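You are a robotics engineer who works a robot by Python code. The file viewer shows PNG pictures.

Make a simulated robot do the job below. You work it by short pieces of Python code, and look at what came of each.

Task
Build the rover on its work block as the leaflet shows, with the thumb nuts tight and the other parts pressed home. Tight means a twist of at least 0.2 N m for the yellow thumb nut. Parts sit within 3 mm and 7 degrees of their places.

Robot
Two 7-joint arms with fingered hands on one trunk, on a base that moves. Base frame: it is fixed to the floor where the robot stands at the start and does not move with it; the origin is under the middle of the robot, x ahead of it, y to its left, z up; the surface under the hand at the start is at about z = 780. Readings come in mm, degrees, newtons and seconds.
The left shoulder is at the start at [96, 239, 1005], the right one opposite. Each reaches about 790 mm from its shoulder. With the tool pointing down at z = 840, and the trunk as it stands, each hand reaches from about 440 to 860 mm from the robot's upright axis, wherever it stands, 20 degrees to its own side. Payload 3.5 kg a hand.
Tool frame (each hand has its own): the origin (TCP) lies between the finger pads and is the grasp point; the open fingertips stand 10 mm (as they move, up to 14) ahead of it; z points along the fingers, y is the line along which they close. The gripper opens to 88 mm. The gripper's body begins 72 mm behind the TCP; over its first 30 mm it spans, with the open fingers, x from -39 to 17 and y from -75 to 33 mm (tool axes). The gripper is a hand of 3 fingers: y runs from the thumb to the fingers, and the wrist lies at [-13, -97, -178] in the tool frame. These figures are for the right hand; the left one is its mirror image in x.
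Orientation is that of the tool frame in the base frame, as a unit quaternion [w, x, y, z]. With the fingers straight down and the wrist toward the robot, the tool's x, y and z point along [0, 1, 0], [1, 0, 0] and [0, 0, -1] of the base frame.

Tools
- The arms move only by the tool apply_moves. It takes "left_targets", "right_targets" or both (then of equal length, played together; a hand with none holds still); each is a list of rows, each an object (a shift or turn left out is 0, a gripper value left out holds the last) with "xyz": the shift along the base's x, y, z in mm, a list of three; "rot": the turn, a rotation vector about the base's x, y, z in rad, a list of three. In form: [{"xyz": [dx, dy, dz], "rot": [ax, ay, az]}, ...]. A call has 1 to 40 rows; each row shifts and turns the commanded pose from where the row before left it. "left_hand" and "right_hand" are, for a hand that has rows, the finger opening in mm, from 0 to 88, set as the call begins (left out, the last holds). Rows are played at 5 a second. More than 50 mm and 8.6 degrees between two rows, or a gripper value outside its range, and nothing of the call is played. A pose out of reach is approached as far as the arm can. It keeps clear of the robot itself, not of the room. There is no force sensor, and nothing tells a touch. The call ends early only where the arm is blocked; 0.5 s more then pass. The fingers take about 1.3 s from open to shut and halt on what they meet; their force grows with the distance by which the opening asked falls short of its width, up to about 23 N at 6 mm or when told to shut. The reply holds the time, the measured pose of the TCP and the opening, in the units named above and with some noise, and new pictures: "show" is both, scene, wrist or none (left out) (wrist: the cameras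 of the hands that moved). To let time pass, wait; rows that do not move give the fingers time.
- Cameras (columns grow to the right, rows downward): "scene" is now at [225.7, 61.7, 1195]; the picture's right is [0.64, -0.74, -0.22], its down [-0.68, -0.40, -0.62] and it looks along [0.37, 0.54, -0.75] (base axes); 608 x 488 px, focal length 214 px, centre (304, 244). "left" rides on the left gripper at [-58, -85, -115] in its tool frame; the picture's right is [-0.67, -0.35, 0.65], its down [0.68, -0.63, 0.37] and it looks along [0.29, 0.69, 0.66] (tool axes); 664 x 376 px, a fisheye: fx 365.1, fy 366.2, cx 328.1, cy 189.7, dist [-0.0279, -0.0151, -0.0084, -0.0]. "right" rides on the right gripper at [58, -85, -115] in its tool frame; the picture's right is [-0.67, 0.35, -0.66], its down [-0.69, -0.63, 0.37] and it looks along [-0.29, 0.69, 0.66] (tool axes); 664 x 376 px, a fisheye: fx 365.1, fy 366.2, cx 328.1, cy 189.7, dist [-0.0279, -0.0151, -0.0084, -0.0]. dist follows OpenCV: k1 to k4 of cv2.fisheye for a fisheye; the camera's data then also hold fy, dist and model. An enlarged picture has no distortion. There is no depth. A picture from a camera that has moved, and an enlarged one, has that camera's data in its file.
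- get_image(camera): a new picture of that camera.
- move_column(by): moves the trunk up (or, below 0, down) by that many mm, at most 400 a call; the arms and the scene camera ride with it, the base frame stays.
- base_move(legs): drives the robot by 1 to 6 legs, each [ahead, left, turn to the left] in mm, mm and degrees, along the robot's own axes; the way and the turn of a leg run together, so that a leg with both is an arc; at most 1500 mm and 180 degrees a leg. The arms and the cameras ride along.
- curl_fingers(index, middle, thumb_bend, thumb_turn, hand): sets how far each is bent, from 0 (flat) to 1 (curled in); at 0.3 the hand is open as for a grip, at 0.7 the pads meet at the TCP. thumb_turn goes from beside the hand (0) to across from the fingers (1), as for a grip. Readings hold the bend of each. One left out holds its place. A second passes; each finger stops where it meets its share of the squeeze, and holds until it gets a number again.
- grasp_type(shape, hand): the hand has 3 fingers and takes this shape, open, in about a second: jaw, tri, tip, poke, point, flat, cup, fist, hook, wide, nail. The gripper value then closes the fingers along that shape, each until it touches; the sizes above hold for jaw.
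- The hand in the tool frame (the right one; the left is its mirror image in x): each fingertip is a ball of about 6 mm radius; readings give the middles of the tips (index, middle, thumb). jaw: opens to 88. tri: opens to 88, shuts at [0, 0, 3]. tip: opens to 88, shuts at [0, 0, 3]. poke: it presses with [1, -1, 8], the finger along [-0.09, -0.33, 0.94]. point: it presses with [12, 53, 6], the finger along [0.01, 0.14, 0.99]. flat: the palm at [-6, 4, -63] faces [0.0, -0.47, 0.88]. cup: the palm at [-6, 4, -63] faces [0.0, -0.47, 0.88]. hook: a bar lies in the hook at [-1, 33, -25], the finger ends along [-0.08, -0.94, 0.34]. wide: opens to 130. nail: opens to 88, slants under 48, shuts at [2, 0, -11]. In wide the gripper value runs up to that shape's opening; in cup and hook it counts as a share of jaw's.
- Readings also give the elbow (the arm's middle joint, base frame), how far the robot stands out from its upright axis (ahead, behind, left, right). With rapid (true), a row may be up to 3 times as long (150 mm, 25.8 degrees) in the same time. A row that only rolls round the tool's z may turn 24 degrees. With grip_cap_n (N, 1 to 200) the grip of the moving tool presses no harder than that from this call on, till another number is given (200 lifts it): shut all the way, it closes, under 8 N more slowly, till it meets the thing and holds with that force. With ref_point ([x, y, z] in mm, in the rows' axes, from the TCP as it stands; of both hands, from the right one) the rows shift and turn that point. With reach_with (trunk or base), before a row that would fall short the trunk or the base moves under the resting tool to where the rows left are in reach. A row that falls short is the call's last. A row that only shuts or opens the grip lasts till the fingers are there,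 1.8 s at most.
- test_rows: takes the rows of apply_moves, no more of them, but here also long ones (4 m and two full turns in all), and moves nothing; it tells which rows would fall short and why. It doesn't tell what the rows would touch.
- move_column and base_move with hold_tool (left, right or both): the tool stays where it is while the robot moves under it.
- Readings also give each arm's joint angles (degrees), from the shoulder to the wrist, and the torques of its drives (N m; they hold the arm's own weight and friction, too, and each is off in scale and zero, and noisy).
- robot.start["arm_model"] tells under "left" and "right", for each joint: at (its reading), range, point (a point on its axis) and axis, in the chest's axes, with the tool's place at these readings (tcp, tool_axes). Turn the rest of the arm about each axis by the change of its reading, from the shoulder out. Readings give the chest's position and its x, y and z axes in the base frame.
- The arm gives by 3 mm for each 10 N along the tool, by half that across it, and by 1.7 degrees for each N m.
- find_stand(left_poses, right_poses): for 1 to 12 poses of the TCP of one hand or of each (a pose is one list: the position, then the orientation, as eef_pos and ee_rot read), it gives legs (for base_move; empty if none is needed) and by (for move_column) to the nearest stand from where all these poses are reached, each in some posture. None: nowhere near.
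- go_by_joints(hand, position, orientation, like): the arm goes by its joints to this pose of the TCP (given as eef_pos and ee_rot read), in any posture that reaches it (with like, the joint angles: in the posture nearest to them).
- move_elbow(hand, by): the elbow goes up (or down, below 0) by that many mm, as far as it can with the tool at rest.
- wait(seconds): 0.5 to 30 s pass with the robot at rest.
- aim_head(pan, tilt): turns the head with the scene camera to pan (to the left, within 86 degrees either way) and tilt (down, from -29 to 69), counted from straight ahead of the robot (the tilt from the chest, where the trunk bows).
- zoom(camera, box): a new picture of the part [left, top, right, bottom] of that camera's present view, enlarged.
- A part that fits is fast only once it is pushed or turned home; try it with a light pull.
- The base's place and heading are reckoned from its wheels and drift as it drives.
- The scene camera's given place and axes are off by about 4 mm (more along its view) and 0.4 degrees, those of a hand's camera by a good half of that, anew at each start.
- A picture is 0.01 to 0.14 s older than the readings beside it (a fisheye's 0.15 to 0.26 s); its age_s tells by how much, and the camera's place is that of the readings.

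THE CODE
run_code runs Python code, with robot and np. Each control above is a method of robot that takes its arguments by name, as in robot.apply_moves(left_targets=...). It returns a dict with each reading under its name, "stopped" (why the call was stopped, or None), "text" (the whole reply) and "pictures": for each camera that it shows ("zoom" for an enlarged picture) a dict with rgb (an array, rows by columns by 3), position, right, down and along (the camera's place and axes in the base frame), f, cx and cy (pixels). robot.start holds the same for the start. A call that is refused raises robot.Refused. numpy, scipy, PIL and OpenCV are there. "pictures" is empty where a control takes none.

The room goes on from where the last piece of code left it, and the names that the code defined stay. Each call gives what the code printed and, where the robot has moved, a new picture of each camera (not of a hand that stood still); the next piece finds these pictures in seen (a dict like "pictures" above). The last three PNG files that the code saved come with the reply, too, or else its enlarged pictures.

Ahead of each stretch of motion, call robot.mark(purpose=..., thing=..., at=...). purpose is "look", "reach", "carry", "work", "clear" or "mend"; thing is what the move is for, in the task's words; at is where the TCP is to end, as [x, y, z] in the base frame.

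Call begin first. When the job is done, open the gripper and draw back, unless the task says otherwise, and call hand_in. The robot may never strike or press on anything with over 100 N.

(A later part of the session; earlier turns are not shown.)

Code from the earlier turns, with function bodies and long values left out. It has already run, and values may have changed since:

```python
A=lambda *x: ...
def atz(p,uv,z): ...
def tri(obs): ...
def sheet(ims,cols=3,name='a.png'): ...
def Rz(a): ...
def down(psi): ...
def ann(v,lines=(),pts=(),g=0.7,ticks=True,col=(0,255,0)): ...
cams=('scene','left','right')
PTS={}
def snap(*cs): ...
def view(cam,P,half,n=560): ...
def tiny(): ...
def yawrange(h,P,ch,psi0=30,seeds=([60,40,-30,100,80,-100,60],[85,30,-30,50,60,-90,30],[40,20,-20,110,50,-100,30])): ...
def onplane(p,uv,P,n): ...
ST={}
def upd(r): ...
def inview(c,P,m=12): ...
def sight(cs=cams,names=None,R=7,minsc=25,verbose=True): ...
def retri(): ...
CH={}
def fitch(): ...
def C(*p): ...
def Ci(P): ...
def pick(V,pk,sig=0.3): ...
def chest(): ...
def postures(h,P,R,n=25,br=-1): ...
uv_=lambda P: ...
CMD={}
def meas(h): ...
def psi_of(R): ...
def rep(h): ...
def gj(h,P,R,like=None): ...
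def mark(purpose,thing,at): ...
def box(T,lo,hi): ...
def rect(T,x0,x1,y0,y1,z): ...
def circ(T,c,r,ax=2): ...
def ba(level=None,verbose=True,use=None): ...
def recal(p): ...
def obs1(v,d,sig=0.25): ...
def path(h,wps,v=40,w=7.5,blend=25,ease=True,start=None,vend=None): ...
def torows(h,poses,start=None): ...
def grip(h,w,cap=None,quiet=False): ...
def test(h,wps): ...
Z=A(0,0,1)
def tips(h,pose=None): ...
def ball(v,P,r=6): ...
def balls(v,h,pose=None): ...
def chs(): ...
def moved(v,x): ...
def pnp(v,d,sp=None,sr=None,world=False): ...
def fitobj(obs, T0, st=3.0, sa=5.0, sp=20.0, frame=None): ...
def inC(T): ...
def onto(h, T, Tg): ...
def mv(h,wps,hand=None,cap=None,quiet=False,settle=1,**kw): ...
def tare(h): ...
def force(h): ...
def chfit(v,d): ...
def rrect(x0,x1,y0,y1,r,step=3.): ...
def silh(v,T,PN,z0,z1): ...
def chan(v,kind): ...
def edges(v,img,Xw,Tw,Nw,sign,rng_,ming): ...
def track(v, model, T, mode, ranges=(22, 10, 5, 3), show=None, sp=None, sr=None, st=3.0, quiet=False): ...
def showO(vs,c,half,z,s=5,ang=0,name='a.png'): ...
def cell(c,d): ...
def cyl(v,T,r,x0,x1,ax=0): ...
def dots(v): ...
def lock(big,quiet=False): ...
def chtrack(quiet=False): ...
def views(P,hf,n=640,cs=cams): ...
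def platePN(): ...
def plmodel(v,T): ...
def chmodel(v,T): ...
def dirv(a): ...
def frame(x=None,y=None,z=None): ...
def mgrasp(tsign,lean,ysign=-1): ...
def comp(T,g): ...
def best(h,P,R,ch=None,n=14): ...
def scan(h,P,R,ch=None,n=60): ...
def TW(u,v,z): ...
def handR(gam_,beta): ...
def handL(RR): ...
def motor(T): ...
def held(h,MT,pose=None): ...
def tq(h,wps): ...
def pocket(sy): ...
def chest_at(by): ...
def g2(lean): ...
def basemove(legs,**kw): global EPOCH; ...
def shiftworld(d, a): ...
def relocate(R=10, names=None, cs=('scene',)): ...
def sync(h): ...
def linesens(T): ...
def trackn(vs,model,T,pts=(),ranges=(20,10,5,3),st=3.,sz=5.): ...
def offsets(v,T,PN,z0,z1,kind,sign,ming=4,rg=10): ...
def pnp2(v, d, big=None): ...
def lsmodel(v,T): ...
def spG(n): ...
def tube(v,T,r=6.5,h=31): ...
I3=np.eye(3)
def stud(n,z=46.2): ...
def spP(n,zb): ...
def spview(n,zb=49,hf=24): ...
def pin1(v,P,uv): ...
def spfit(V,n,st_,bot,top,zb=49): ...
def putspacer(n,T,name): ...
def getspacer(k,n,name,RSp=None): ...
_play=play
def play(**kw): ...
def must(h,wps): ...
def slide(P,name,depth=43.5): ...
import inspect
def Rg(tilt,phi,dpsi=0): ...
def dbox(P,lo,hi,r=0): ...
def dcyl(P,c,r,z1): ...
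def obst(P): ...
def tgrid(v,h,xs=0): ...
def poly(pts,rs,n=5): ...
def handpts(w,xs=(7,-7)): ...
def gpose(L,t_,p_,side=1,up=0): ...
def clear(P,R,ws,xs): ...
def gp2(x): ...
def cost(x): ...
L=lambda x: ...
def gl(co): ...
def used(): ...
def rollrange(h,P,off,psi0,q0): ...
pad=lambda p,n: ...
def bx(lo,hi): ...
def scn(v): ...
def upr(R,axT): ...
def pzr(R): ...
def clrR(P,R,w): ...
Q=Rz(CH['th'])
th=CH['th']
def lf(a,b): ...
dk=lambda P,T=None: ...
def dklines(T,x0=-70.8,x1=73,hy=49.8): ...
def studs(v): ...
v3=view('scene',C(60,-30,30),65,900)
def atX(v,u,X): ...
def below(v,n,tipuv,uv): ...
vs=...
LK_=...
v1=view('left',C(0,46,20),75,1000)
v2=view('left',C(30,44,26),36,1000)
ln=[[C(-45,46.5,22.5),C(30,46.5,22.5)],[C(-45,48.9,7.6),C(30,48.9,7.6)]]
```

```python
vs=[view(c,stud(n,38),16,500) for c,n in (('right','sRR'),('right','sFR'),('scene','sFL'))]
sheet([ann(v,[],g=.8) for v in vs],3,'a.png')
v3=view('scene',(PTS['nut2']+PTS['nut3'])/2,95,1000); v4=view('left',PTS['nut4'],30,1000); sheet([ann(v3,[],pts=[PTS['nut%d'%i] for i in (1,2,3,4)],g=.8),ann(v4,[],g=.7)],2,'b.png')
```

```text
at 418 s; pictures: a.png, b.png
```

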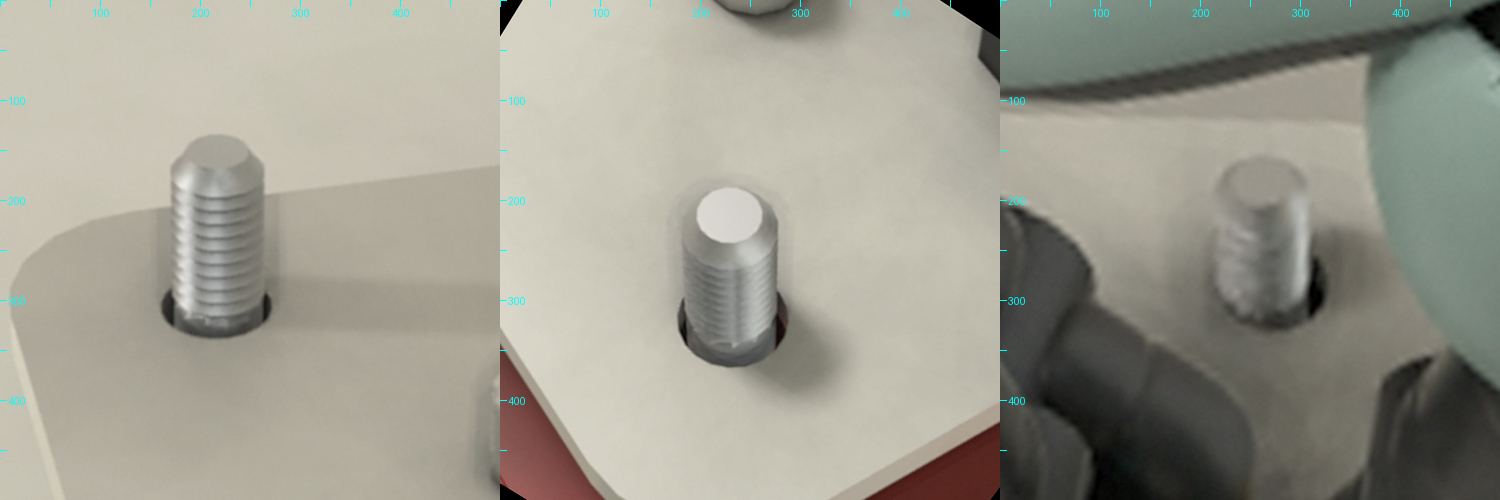

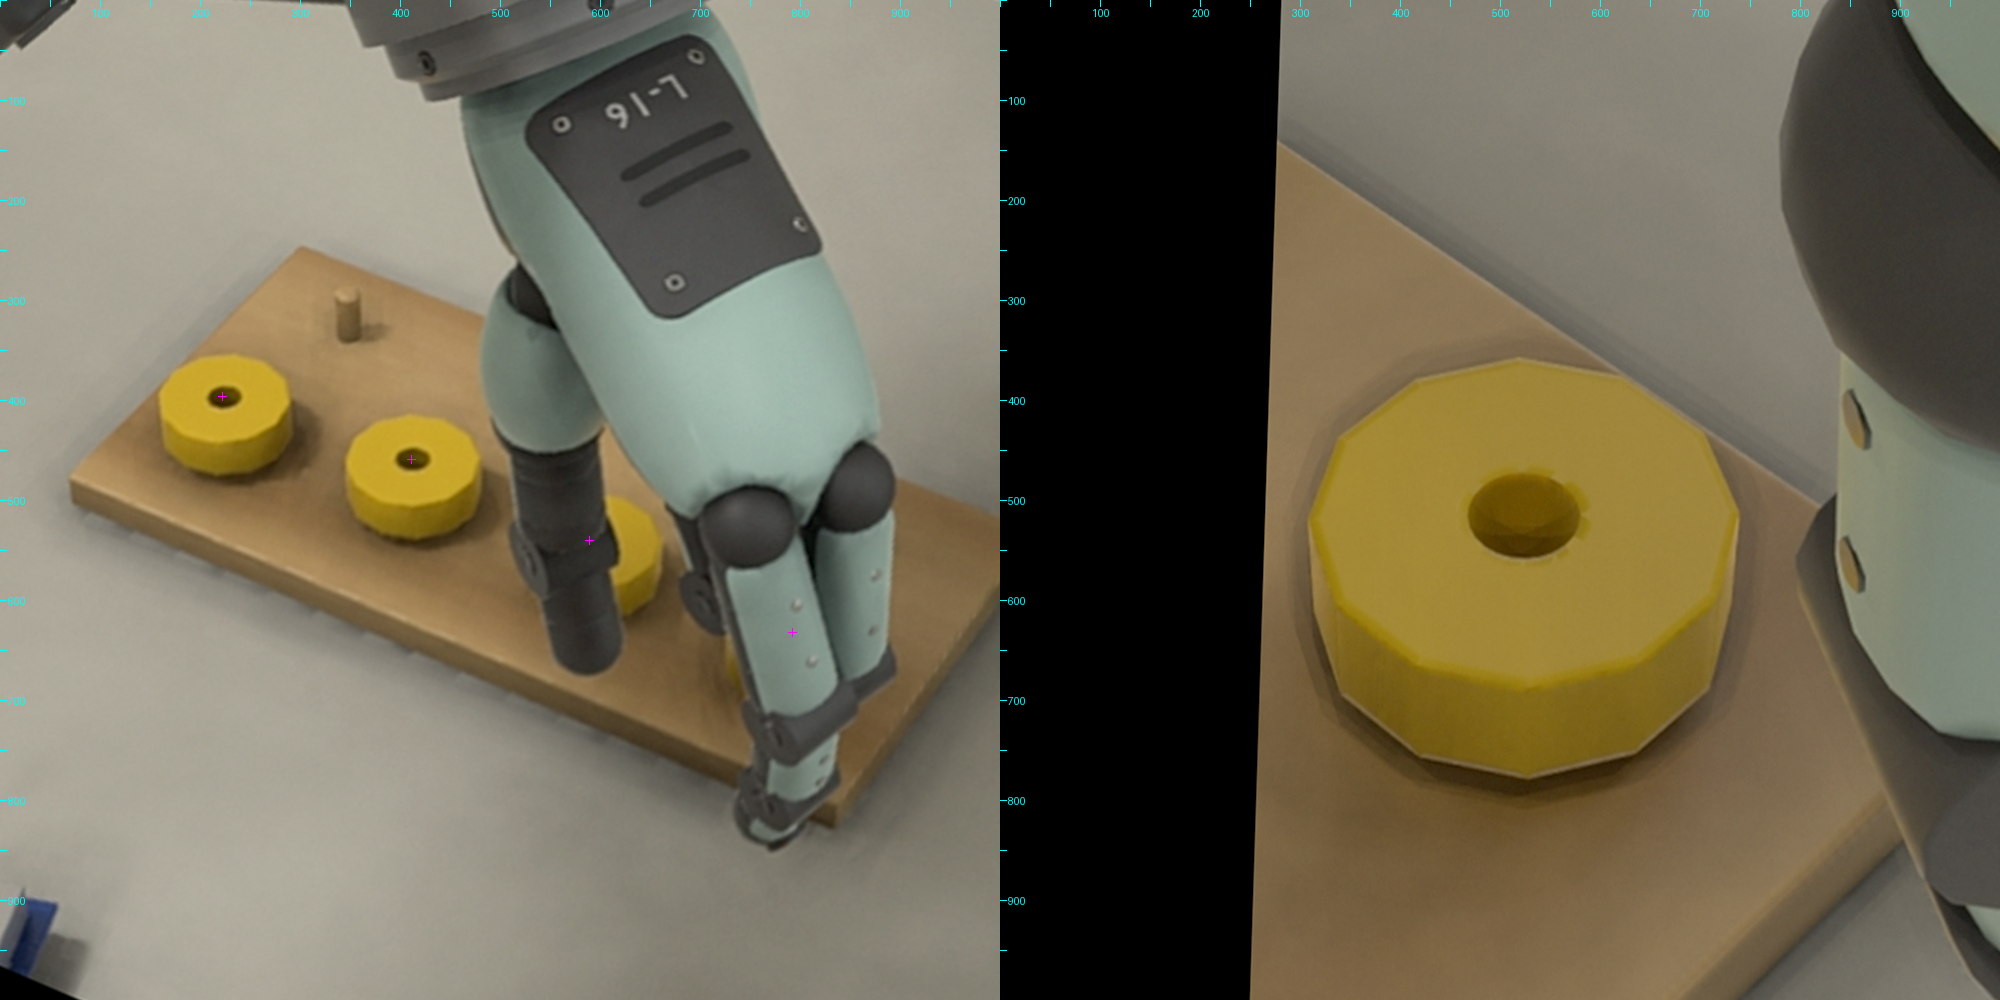

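```python
print('peg',Ci(atz(v3,(349,335),792.3))-Ci(PTS['nut1']), 'tray corner',Ci(atz(v3,(70,480),792.3)), [np.round(atz(v3,(225,477),z_)-PTS['nut1'],1) for z_ in (791,792,793)])
NUT={i:PTS['nut%d'%i].copy() for i in (1,2,3,4)}; NUT[1]=atz(v3,(225,397),801.9)
NC={'left':A(2,.6,0),'right':A(-2,.6,0)}
def nutP(h,Pn,R): return Pn-R@NC[h]
Rn=down(th+45); Pn=nutP('left',A(*NUT[4][:2],801),Rn)
must('left',[(Pn+45*Z,Rn),Pn,Pn+70*Z,(stud('sRL',70),down(th+85)),stud('sRL',45)])
mark('reach','thumb nut',Pn)
upd(robot.grasp_type(shape='jaw',hand='left'))
mv('left',[(Pn+42*Z,Rn),Pn+16*Z],hand=36,cap=200,settle=2,vend=5); print(ST['left_fingertips'])
snap(); V=[view(c,NUT[4]+6*Z,36,720) for c in ('scene','left')]
def nutl(v,T,h=9.6): return cyl(v,T,12.9,-h,0,2)+circ(T,(0,0,0),3.35)
sheet([ann(v,nutl(v,(I3,NUT[4]))+[(l,(255,0,255)) for l in balls(v,'left')],g=0.8) for v in V],2,'a.png')
```

```text
peg [13.07 35.9  -9.62] tray corner [-181.35  223.88  -18.72] [array([ -8.6,  -7.1, -10.9]), array([-9.4, -7.8, -9.9]), array([-10.2,  -8.6,  -8.9])]
left t 423.7 at [480.9 730.1 816.9] err [-0.7   0.35 -0.1 ] rot [ 0.17  0.38 -0.05] w 35.9 q [ 74  36 -62  65  91 -56  10] elb [ 124.  861. 1034.] trunk -198.0
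[[-5.0, 24.0, 3.7], [9.1, 24.0, 2.8], [0.3, -24.1, 1.5]]
at 424 s; pictures: scene, left, a.png
```

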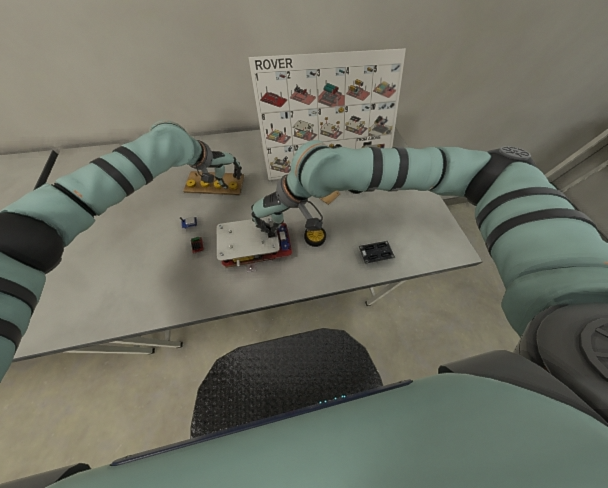

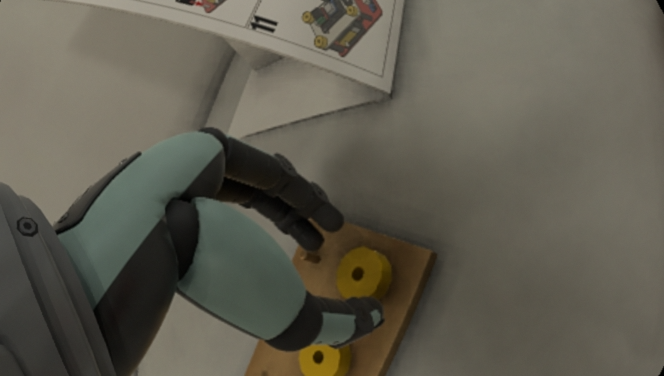

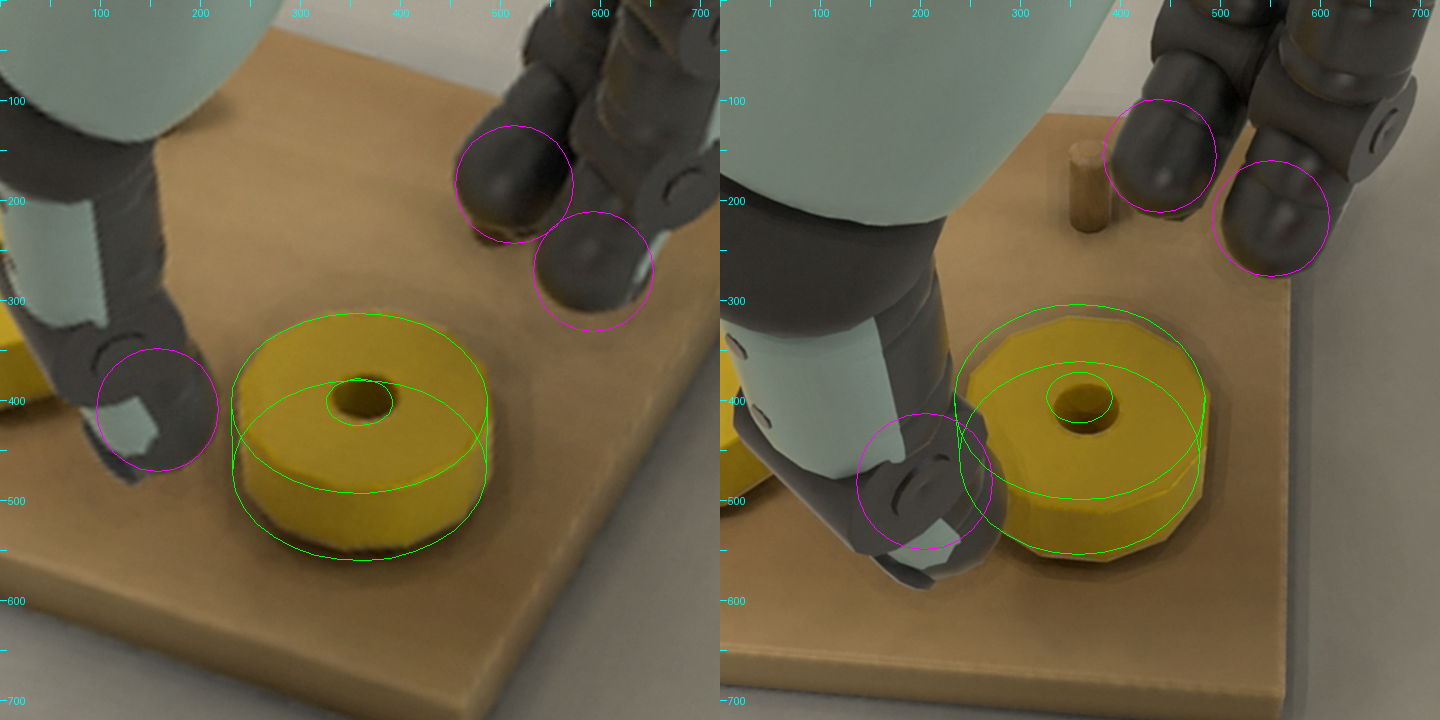

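```python
NUT[4]=atz(V[0],(364,396),801.9)
Rn=down(th+28); Pn=nutP('left',A(*NUT[4][:2],800.8),Rn); must('left',[(Pn+8*Z,Rn),Pn]); tare('left')
mv('left',[(Pn+9*Z,Rn),Pn],hand=32,v=8,w=6,vend=3,blend=3,quiet=True); force('left')
grip('left',16,cap=10); force('left')
snap(); V=[view(c,NUT[4]+0*Z,36,720) for c in ('scene','left')]
sheet([ann(v,nutl(v,(I3,NUT[4]))+[(l,(255,0,255)) for l in balls(v,'left')],g=0.8) for v in V],2,'a.png')
```

```text
push(chassis axes) [-0.  -0.7  0.2] moved [  0.16   0.78 -16.95] asked [ -0.35   0.67 -16.2 ] tips [[-4.9, 22.3, 3.0], [8.7, 22.0, 3.5], [-0.3, -21.8, 1.8]]
left t 426.4 at [481.7 731.1 800.2] err [-0.42  0.8  -0.6 ] rot [0.1  0.05 0.22] w 21.4 q [ 73  30 -56  52 106 -63 -21] elb [ 135.  839. 1019.] trunk -198.0
  push(chassis axes) [ 0.5 -0.6 -0.2] moved [ -0.05   0.57 -17.1 ] asked [ -0.35   0.67 -16.2 ] tips [[-3.9, 14.4, 3.0], [9.5, 14.1, 3.6], [-0.7, -16.9, 2.3]]
at 426 s; pictures: scene, left, a.png
```

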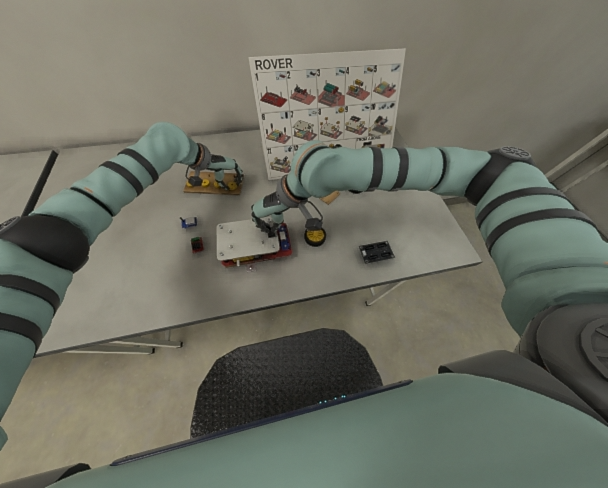

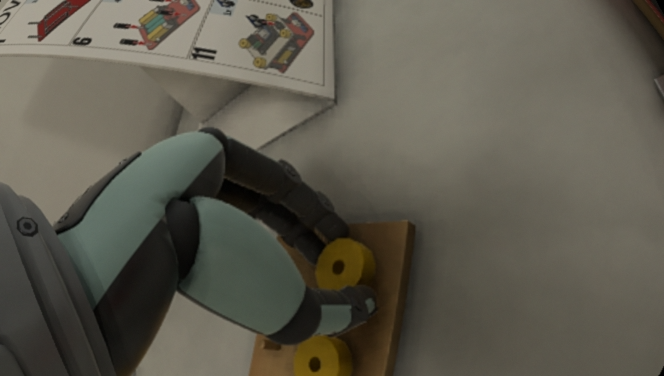

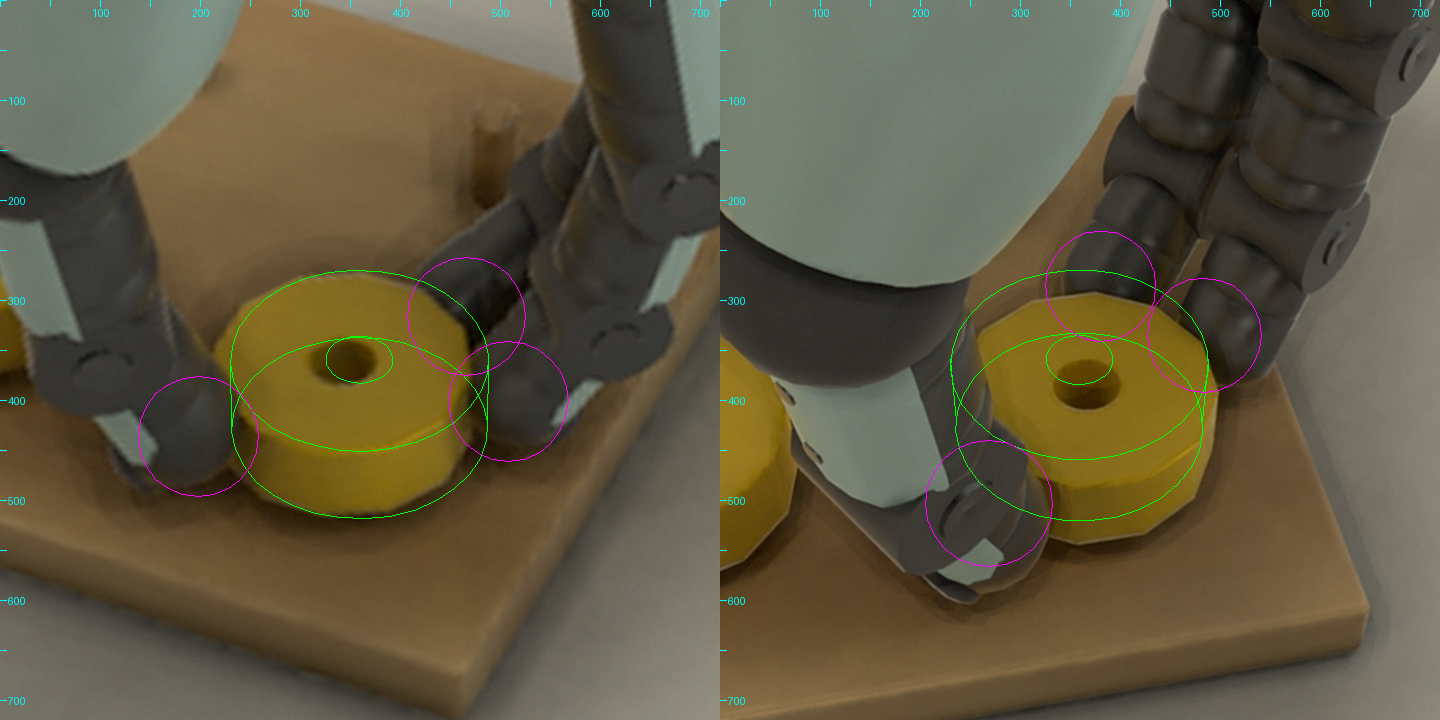

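```python
NC['left']=A(2.2,-.8,0)
R1=down(th+80); P1=nutP('left',stud('sRL',58),R1)
wps=[Pn+30*Z,(stud('sRL',80)+Q@A(0,60,0),down(th+65)),(P1+14*Z,R1),P1]; must('left',wps+[(P1-8*Z,down(th-10)),(P1-8*Z,down(th-80))])
mark('carry','thumb nut',P1-4*Z)
p=path('left',[Pn+9*Z],v=4.5,ease=False); p+=path('left',wps,start=p[-1],vend=4,blend=25)
play(left=p+[p[-1]]*2); print(ST['left_fingertips'])
snap(); V=[view(c,stud('sRL',48),26,640) for c in cams]
def studl(v,n): return cyl(v,(I3,stud(n,0)),2.9,34.5,46.2,2)
sheet([ann(v,studl(v,'sRL'),g=0.8) for v in V],3,'a.png')
```

```text
left t 429.9 at [304.5 694.6 869.2] err [-1.5   2.34  0.18] rot [-0.2   0.47  0.09] w 19.5 q [ 73  56 -70 126  68 -93 107] elb [  55.  936. 1076.] trunk -198.0
[[-5.4, 13.5, 2.6], [10.5, 14.1, 2.7], [-0.5, -16.2, 1.9]]
at 430 s; pictures: scene, left, a.png
```

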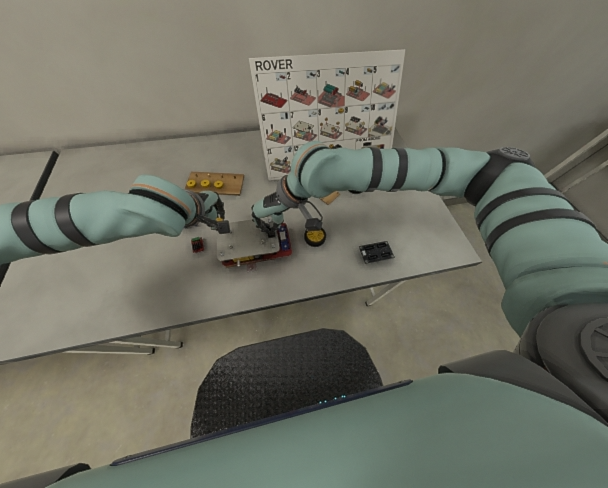

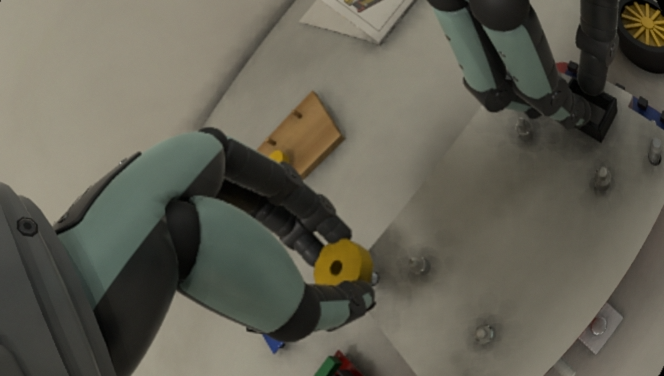

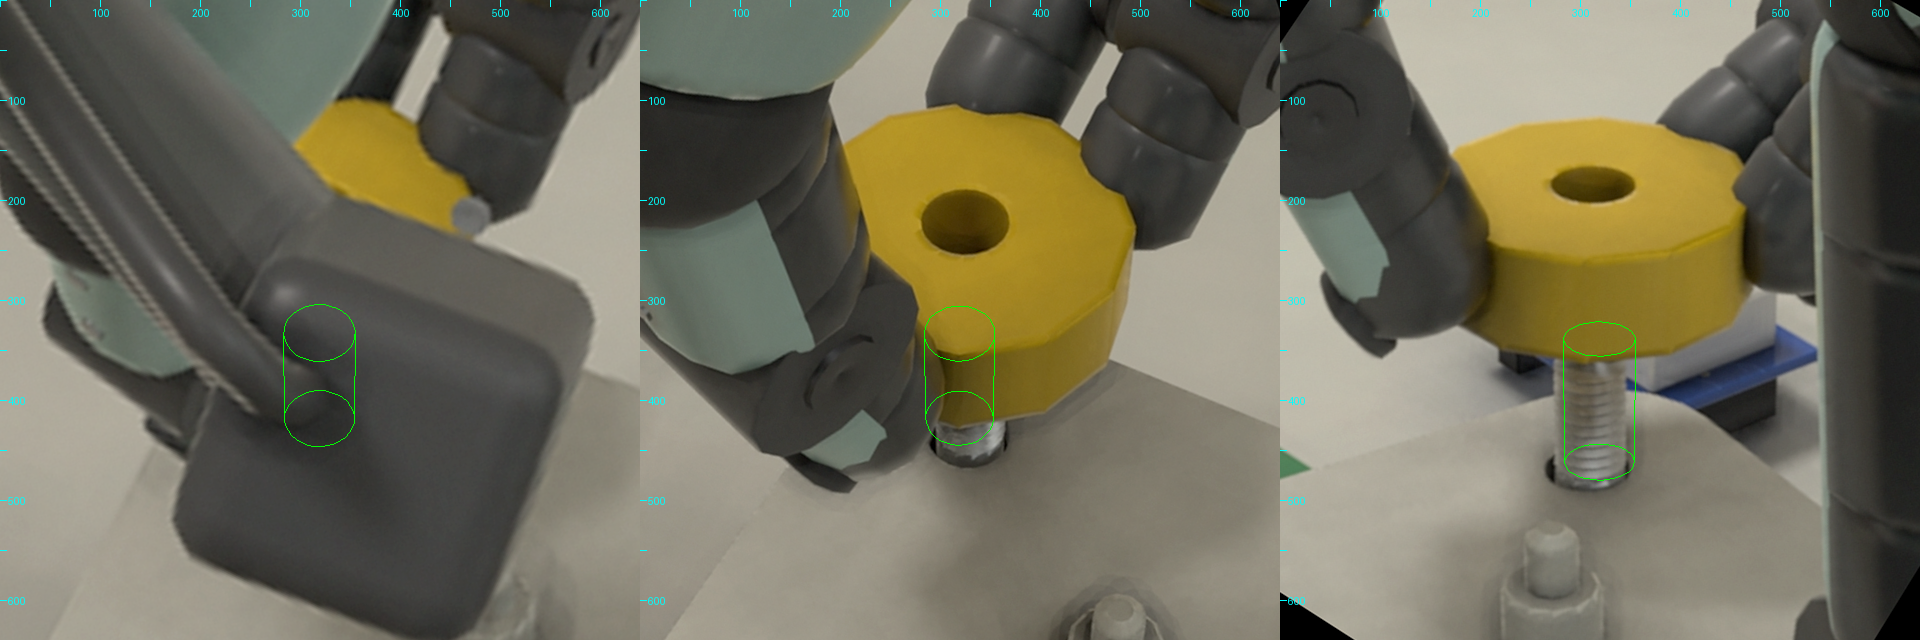

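```python
Wl=pin1(V[1],stud('sRL',34.5),(329,438)); Wr=pin1(V[2],stud('sRL',34.5),(310,469))
X,r=tri([(Wl,(325,222)),(Wr,(313,184))]); print(Q.T@(X-stud('sRL',0)),r)
def nutl(v,T,h=9.2): return cyl(v,T,12.6,-h,0,2)+circ(T,(0,0,0),3.35)
sheet([ann(v,studl(v,'sRL')+nutl(v,(I3,X)),g=0.8) for v in (Wl,Wr)],2,'a.png')
```

```text
[-1.26  1.31 60.19] [0.23 0.23]
at 430 s; pictures: a.png
```

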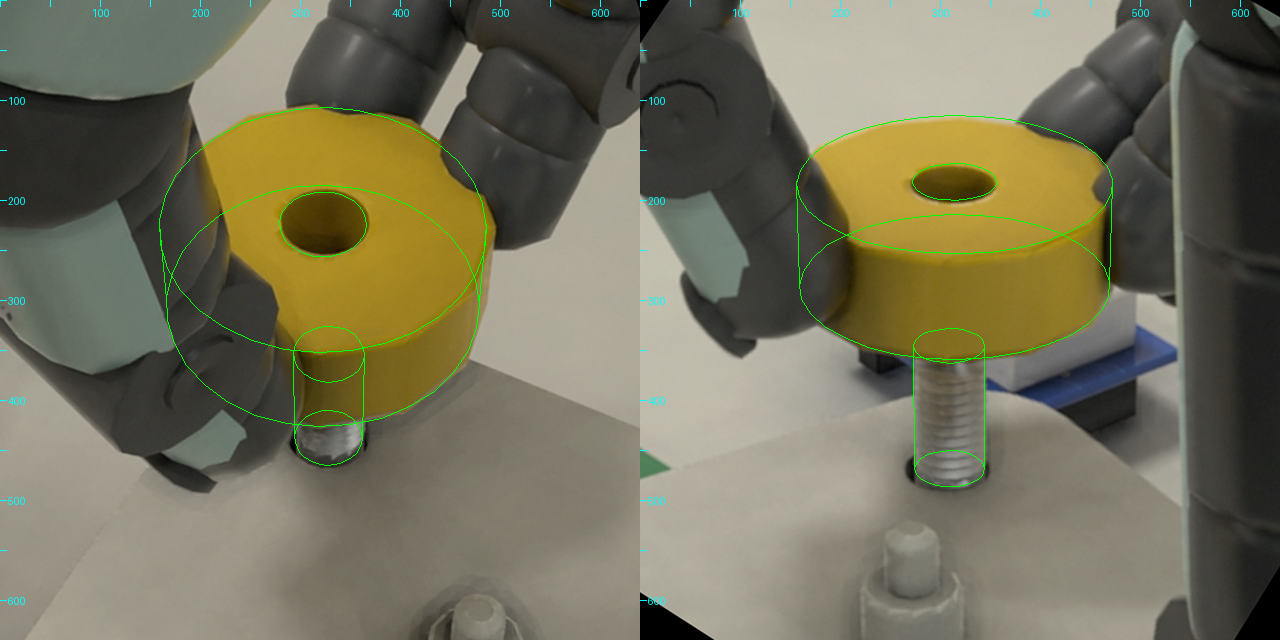

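```python
P=CMD['left'][0]+Q@A(1.4,-1.5,0); mark('work','thumb nut',P-8*Z)
mv('left',[P-2*Z],v=1.5,vend=1.5,quiet=True,settle=1); tare('left')
for dz in (6.5,8.5,11,14):
    mv('left',[P-dz*Z],v=2.3,vend=2.3,quiet=True,settle=1); F=force('left')
    if F[2]<-2.5: break
snap(); V=[view(c,stud('sRL',44),26,640) for c in cams[1:]]
sheet([ann(v,studl(v,'sRL'),g=0.8) for v in V],3,'a.png')
```

```text
push(chassis axes) [-0.8 -2.   0. ] moved [-0.77 -0.29 -3.96] asked [ 0.   0.  -4.5] tips [[-5.4, 13.5, 2.6], [10.5, 14.1, 2.7], [-0.5, -16.2, 1.9]]
  push(chassis axes) [-0.9 -0.8  0.3] moved [-1.05  0.18 -6.56] asked [ 0.   0.  -6.5] tips [[-5.4, 13.5, 2.6], [10.5, 14.1, 2.7], [-0.5, -16.2, 1.9]]
  push(chassis axes) [ 0.8 -1.7 -2.8] moved [ 0.03 -0.02 -8.2 ] asked [ 0.  0. -9.] tips [[-5.4, 13.5, 2.6], [10.5, 14.1, 2.7], [-0.5, -16.2, 1.9]]
at 433 s; pictures: scene, left, a.png
```

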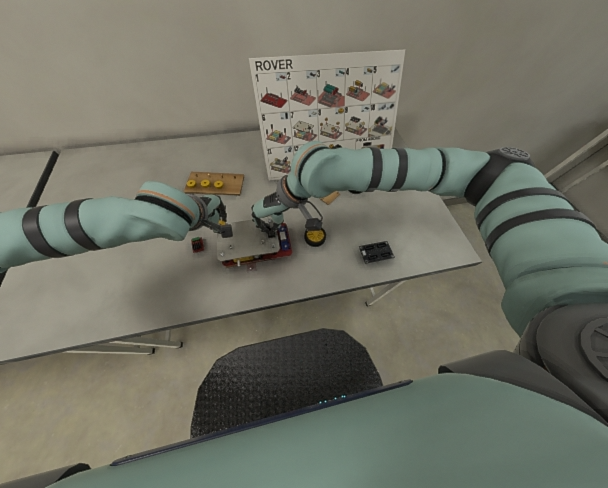

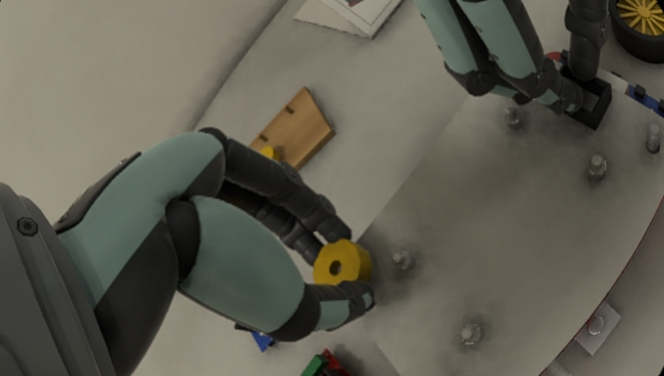

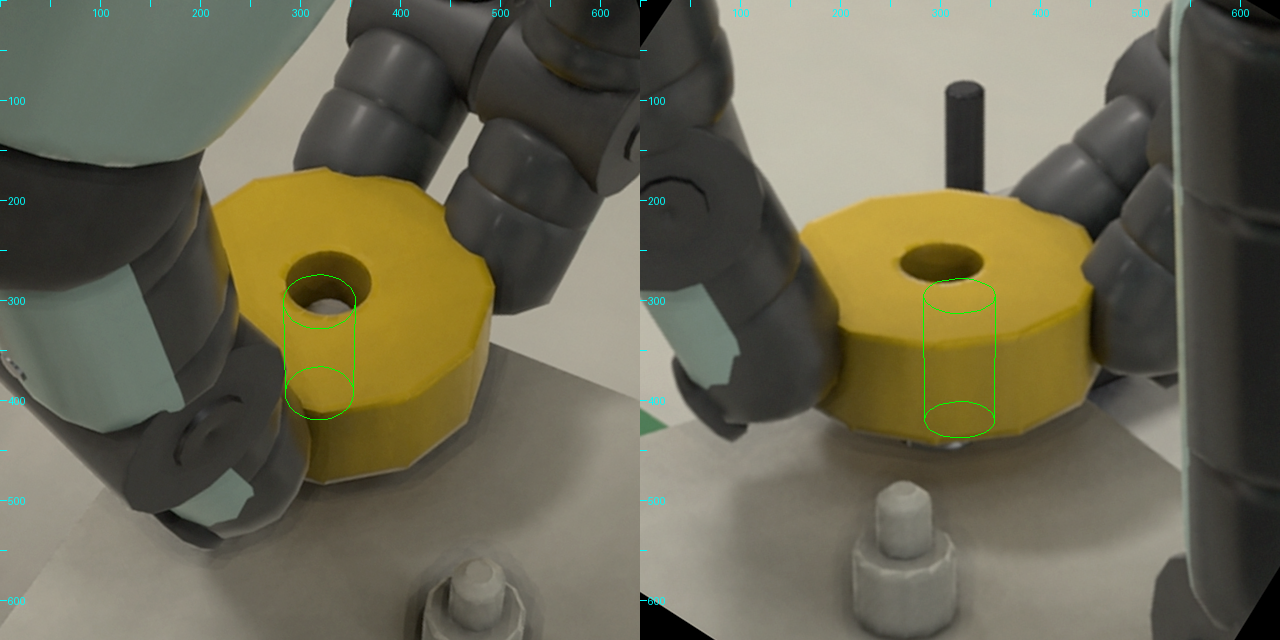

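```python
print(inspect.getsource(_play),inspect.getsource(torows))
NC['left']=A(2.8,-.6,0); P,R=CMD['left']; AX={'left':P+R@NC['left']}; print(Ci(AX['left']))
def arc(h,h0,h1,z0=0,z1=0,step=8.3,c=None):
    n=int(np.ceil(abs(h1-h0)/step)); c=AX[h] if c is None else c
    return [(nutP(h,c+(z0+(z1-z0)*k/n)*Z,down(th+h0+(h1-h0)*k/n)),down(th+h0+(h1-h0)*k/n)) for k in range(1,n+1)]
Vr0=V[1]; p=arc('left',80,-70,0,-.5); must('left',p[::3]+[p[-1]]); tare('left')
play(left=p+[p[-1]]); force('left'); print(ST['left_joint torques'])
snap(); V=[view(c,stud('sRL',44),26,640) for c in ('scene','right')]
sheet([ann(v,studl(v,'sRL'),g=0.8) for v in V+[Vr0]],3,'a.png')
```

```text
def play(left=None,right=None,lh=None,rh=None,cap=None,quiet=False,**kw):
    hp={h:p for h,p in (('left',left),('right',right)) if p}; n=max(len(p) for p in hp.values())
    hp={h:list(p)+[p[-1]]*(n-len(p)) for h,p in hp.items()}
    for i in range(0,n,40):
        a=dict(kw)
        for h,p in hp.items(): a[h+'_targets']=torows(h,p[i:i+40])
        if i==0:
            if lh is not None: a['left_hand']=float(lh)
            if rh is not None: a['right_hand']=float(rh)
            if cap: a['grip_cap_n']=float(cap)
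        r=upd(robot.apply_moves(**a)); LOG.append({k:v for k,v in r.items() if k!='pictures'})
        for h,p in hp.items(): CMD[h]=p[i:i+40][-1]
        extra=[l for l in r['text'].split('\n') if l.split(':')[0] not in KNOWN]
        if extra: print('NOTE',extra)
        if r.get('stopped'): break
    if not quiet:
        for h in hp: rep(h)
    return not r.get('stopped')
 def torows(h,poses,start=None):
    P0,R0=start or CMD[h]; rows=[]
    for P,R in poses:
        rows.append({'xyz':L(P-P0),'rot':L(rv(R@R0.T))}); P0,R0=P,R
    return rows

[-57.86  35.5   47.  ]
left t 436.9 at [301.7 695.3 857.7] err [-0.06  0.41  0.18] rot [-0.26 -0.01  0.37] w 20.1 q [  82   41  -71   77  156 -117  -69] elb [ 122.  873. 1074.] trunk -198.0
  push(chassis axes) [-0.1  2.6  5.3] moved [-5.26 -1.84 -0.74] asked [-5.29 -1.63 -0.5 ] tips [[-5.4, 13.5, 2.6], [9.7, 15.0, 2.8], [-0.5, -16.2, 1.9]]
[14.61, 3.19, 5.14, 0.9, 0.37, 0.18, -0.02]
at 437 s; pictures: scene, left, a.png
```

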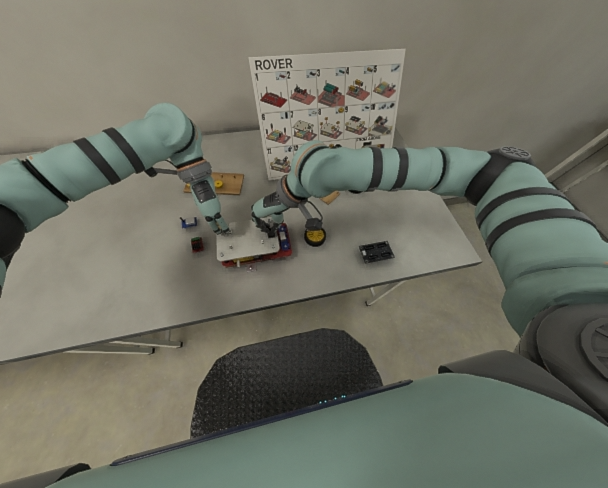

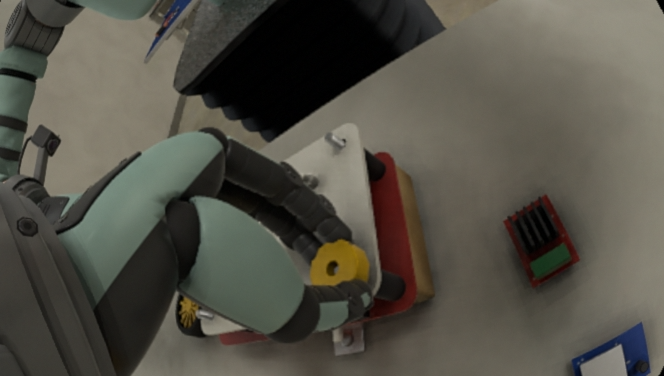

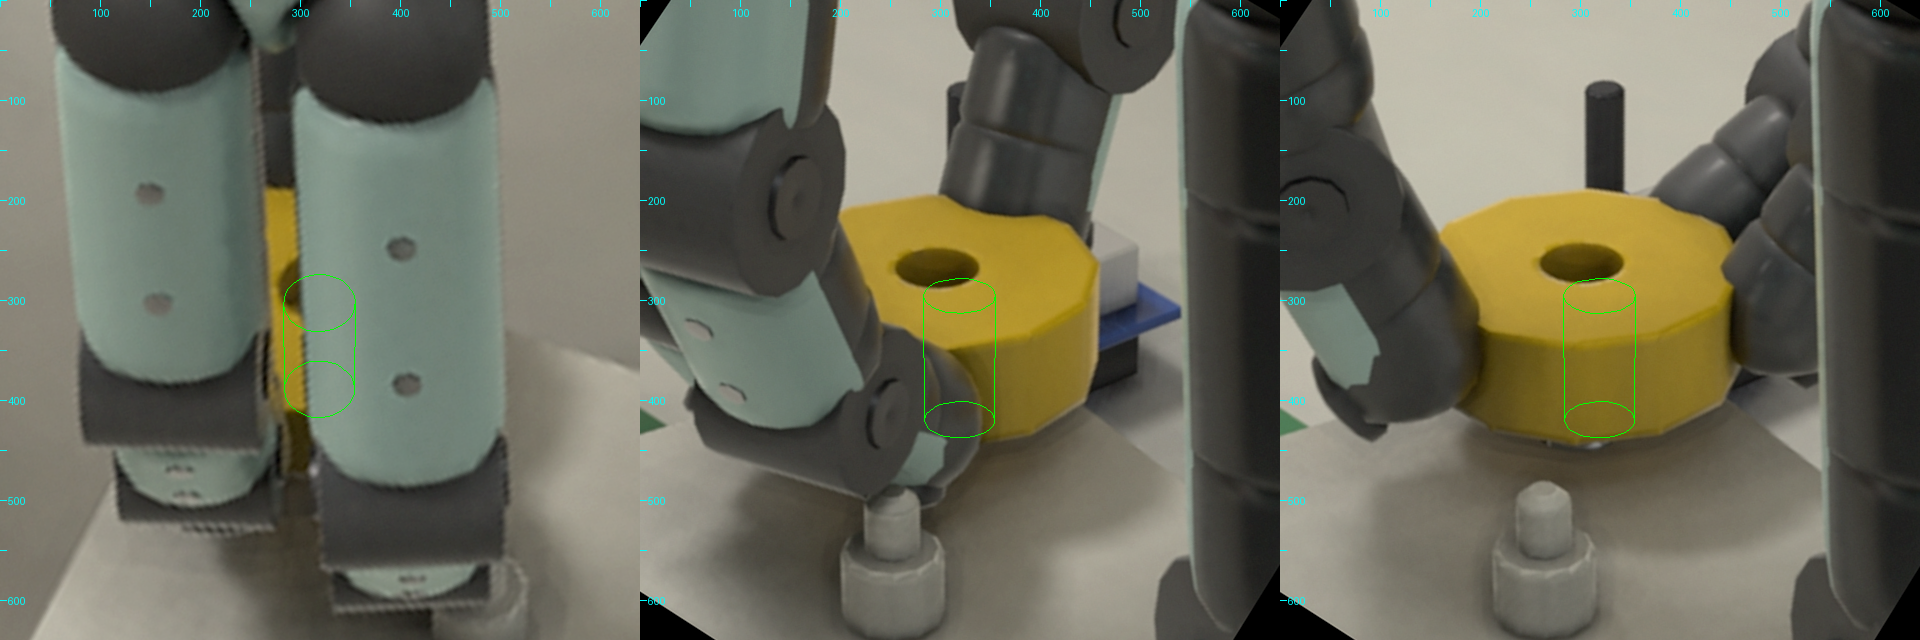

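```python
mark('work','thumb nut',stud('sRL',57))
grip('left',33,cap=200,quiet=True)
P,R=CMD['left']; Rd=down(th+50); TT=A(0,-41,1.8)
def dialP(n,ang,ztop,R,r=8.3,off=A(0,0,0)): return stud(n,ztop+6)+r*dirv(th+ang)+off-R@TT
OFF={'left':Q@A(.6,-.9,-1.2)}
Pd=dialP('sRL',230,49.5,Rd,off=OFF['left'])
wps=[(P+16*Z,down(th-55)),(Pd+11*Z,Rd),Pd+3*Z]; must('left',wps)
p=path('left',wps,w=8.3,vend=4,blend=10); play(left=p[:2],quiet=True); play(left=p[2:]+[p[-1]]*2,lh=70); print(ST['left_fingertips'])
snap(); V=[view(c,stud('sRL',48),26,640) for c in cams]
sheet([ann(v,studl(v,'sRL')+[(l,(255,0,255)) for l in ball(v,tips('left')[2])],g=0.8) for v in V],3,'a.png')
```

```text
left t 443.2 at [332.8 683.1 870.5] err [-1.99  1.22  0.38] rot [-0.07  0.09 -0.09] w 68.8 q [ 81  60 -77 116  72 -59  61] elb [  56.  940. 1108.] trunk -198.0
[[-5.6, 40.6, 3.0], [8.5, 40.7, 2.9], [0.2, -42.1, 2.5]]
at 443 s; pictures: scene, left, a.png
```

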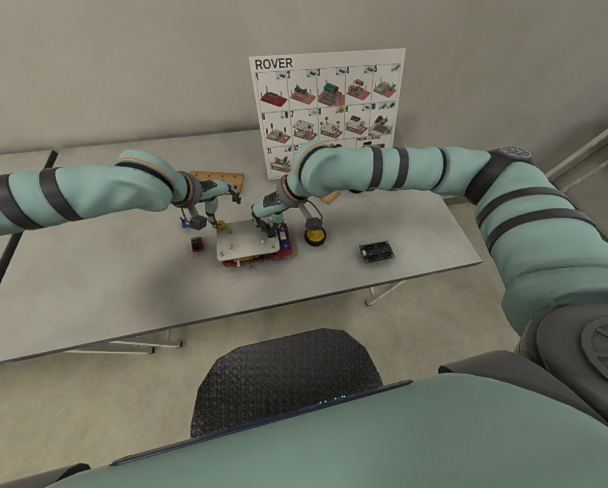

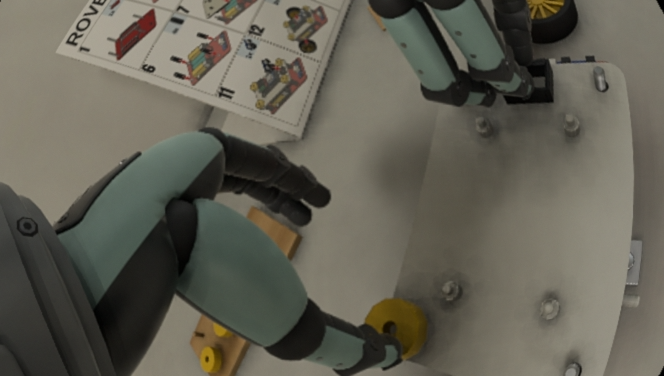

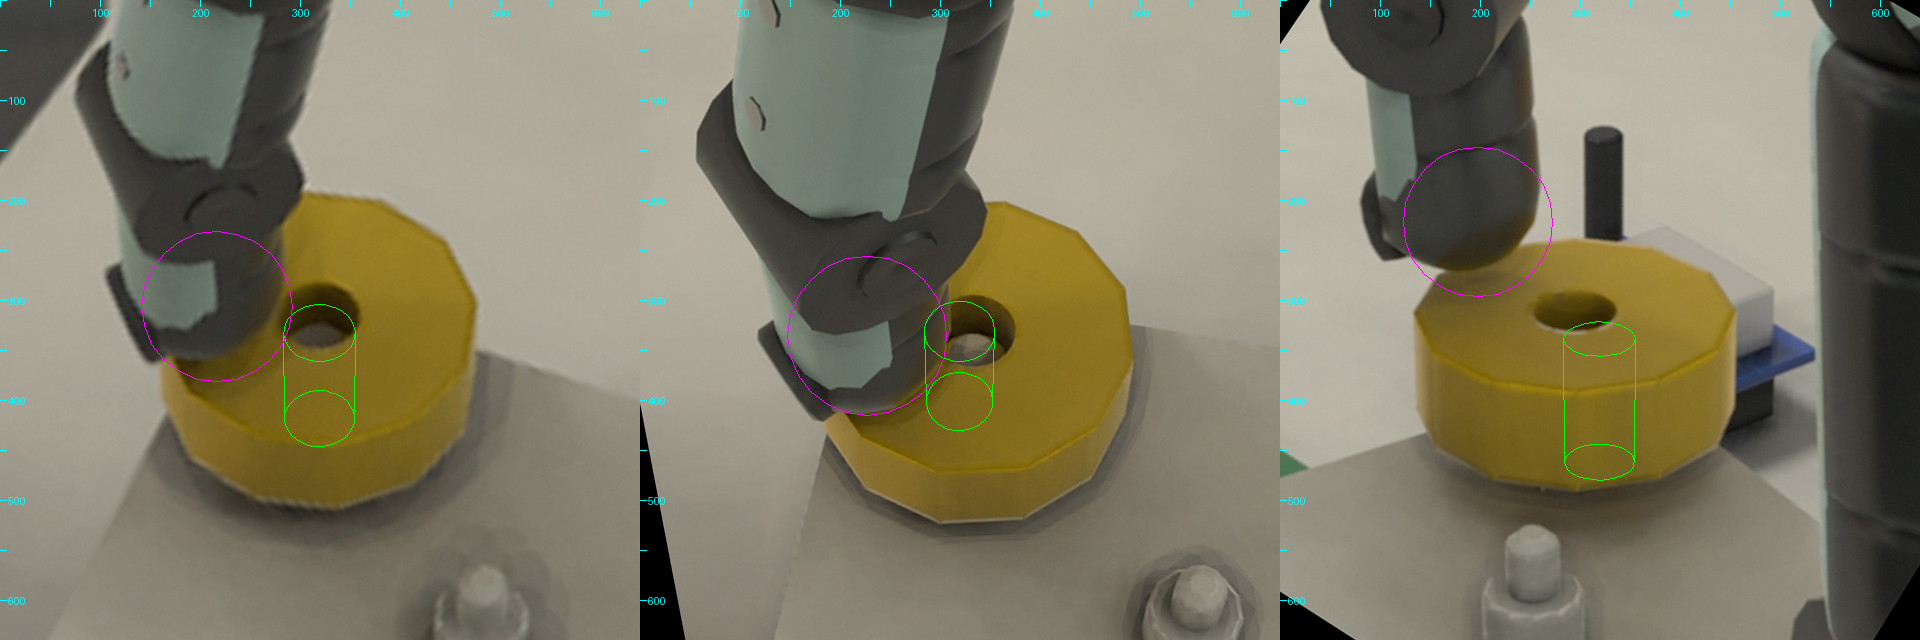

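```python
N0,r=tri([(V[0],(321,315)),(V[2],(295,309))]); print('nut',Q.T@(N0-stud('sRL',0)),r)
N0=atz(V[0],(321,315),CH['o'][2]+49.5); Wr=pin1(V[2],N0,(295,309))
B0,r=tri([(V[0],(203,288)),(Wr,(182,198))]); print('nut',Q.T@(N0-stud('sRL',0)),'thumb',Q.T@(B0-N0),r)
P,R=CMD['left']; BO=B0-P; print(Q.T@(BO-R@TT))
def dpos(N,ang,dz,r=8.3): return N+r*dirv(th+ang)+(6+dz)*Z-BO
tare('left'); mv('left',[dpos(N0,230,-2)],v=2.5,vend=2,quiet=True,settle=1); F=force('left'); tiny()
```

```text
nut [ 0.55 -2.05 50.36] [0.72 0.72]
nut [ 0.31 -0.56 49.5 ] thumb [-7.34 -6.47  8.35] [0.4 0.4]
[-2.29  0.22  0.55]
  push(chassis axes) [ 0.7  0.6 -1.8] moved [ 2.19  0.25 -4.11] asked [ 2.    0.11 -4.35] tips [[-5.6, 40.6, 3.0], [8.5, 40.7, 2.9], [0.2, -42.1, 2.5]]
at 444 s; pictures: scene, left, a.png
```

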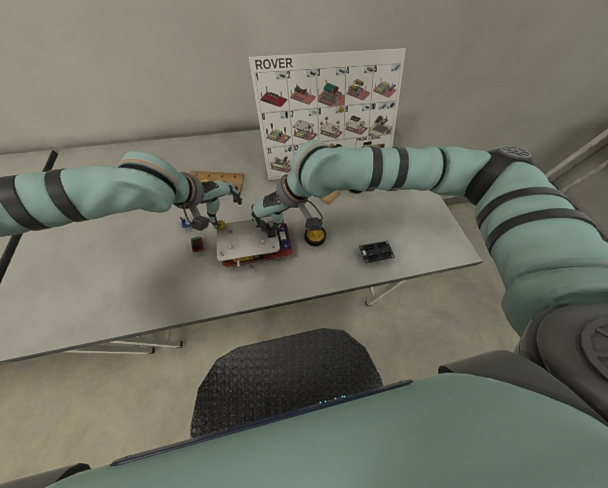

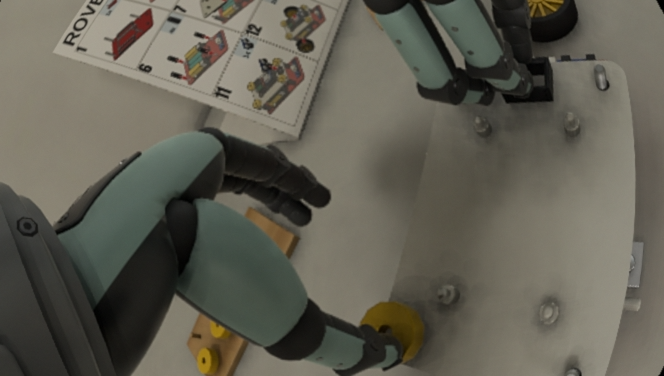

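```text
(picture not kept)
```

```python
def dial(h,N,a0,turns,dz0,n=12,r=8.6,feed=1.):
    R=CMD[h][1]; K=int(round(turns*n)); p=[(dpos(N,a0-360*k/n,dz0-feed*k/n,r),R) for k in range(1,K+1)]
    play(**{h:p+[p[-1]]},quiet=True); return force(h)
Vp=V; dial('left',N0,230,2,-2.7)
snap(); V=[view(c,stud('sRL',48),26,640) for c in ('scene','right')]
sheet([ann(v,studl(v,'sRL'),g=0.8) for v in V+[Vp[2]]],3,'a.png')
```

```text
push(chassis axes) [-0.3  0.  -0.3] moved [ 2.47  0.49 -6.85] asked [ 1.81 -0.12 -7.05] tips [[-5.6, 40.6, 3.0], [8.5, 40.7, 2.9], [1.6, -41.0, 2.6]]
at 449 s; pictures: scene, left, a.png
```

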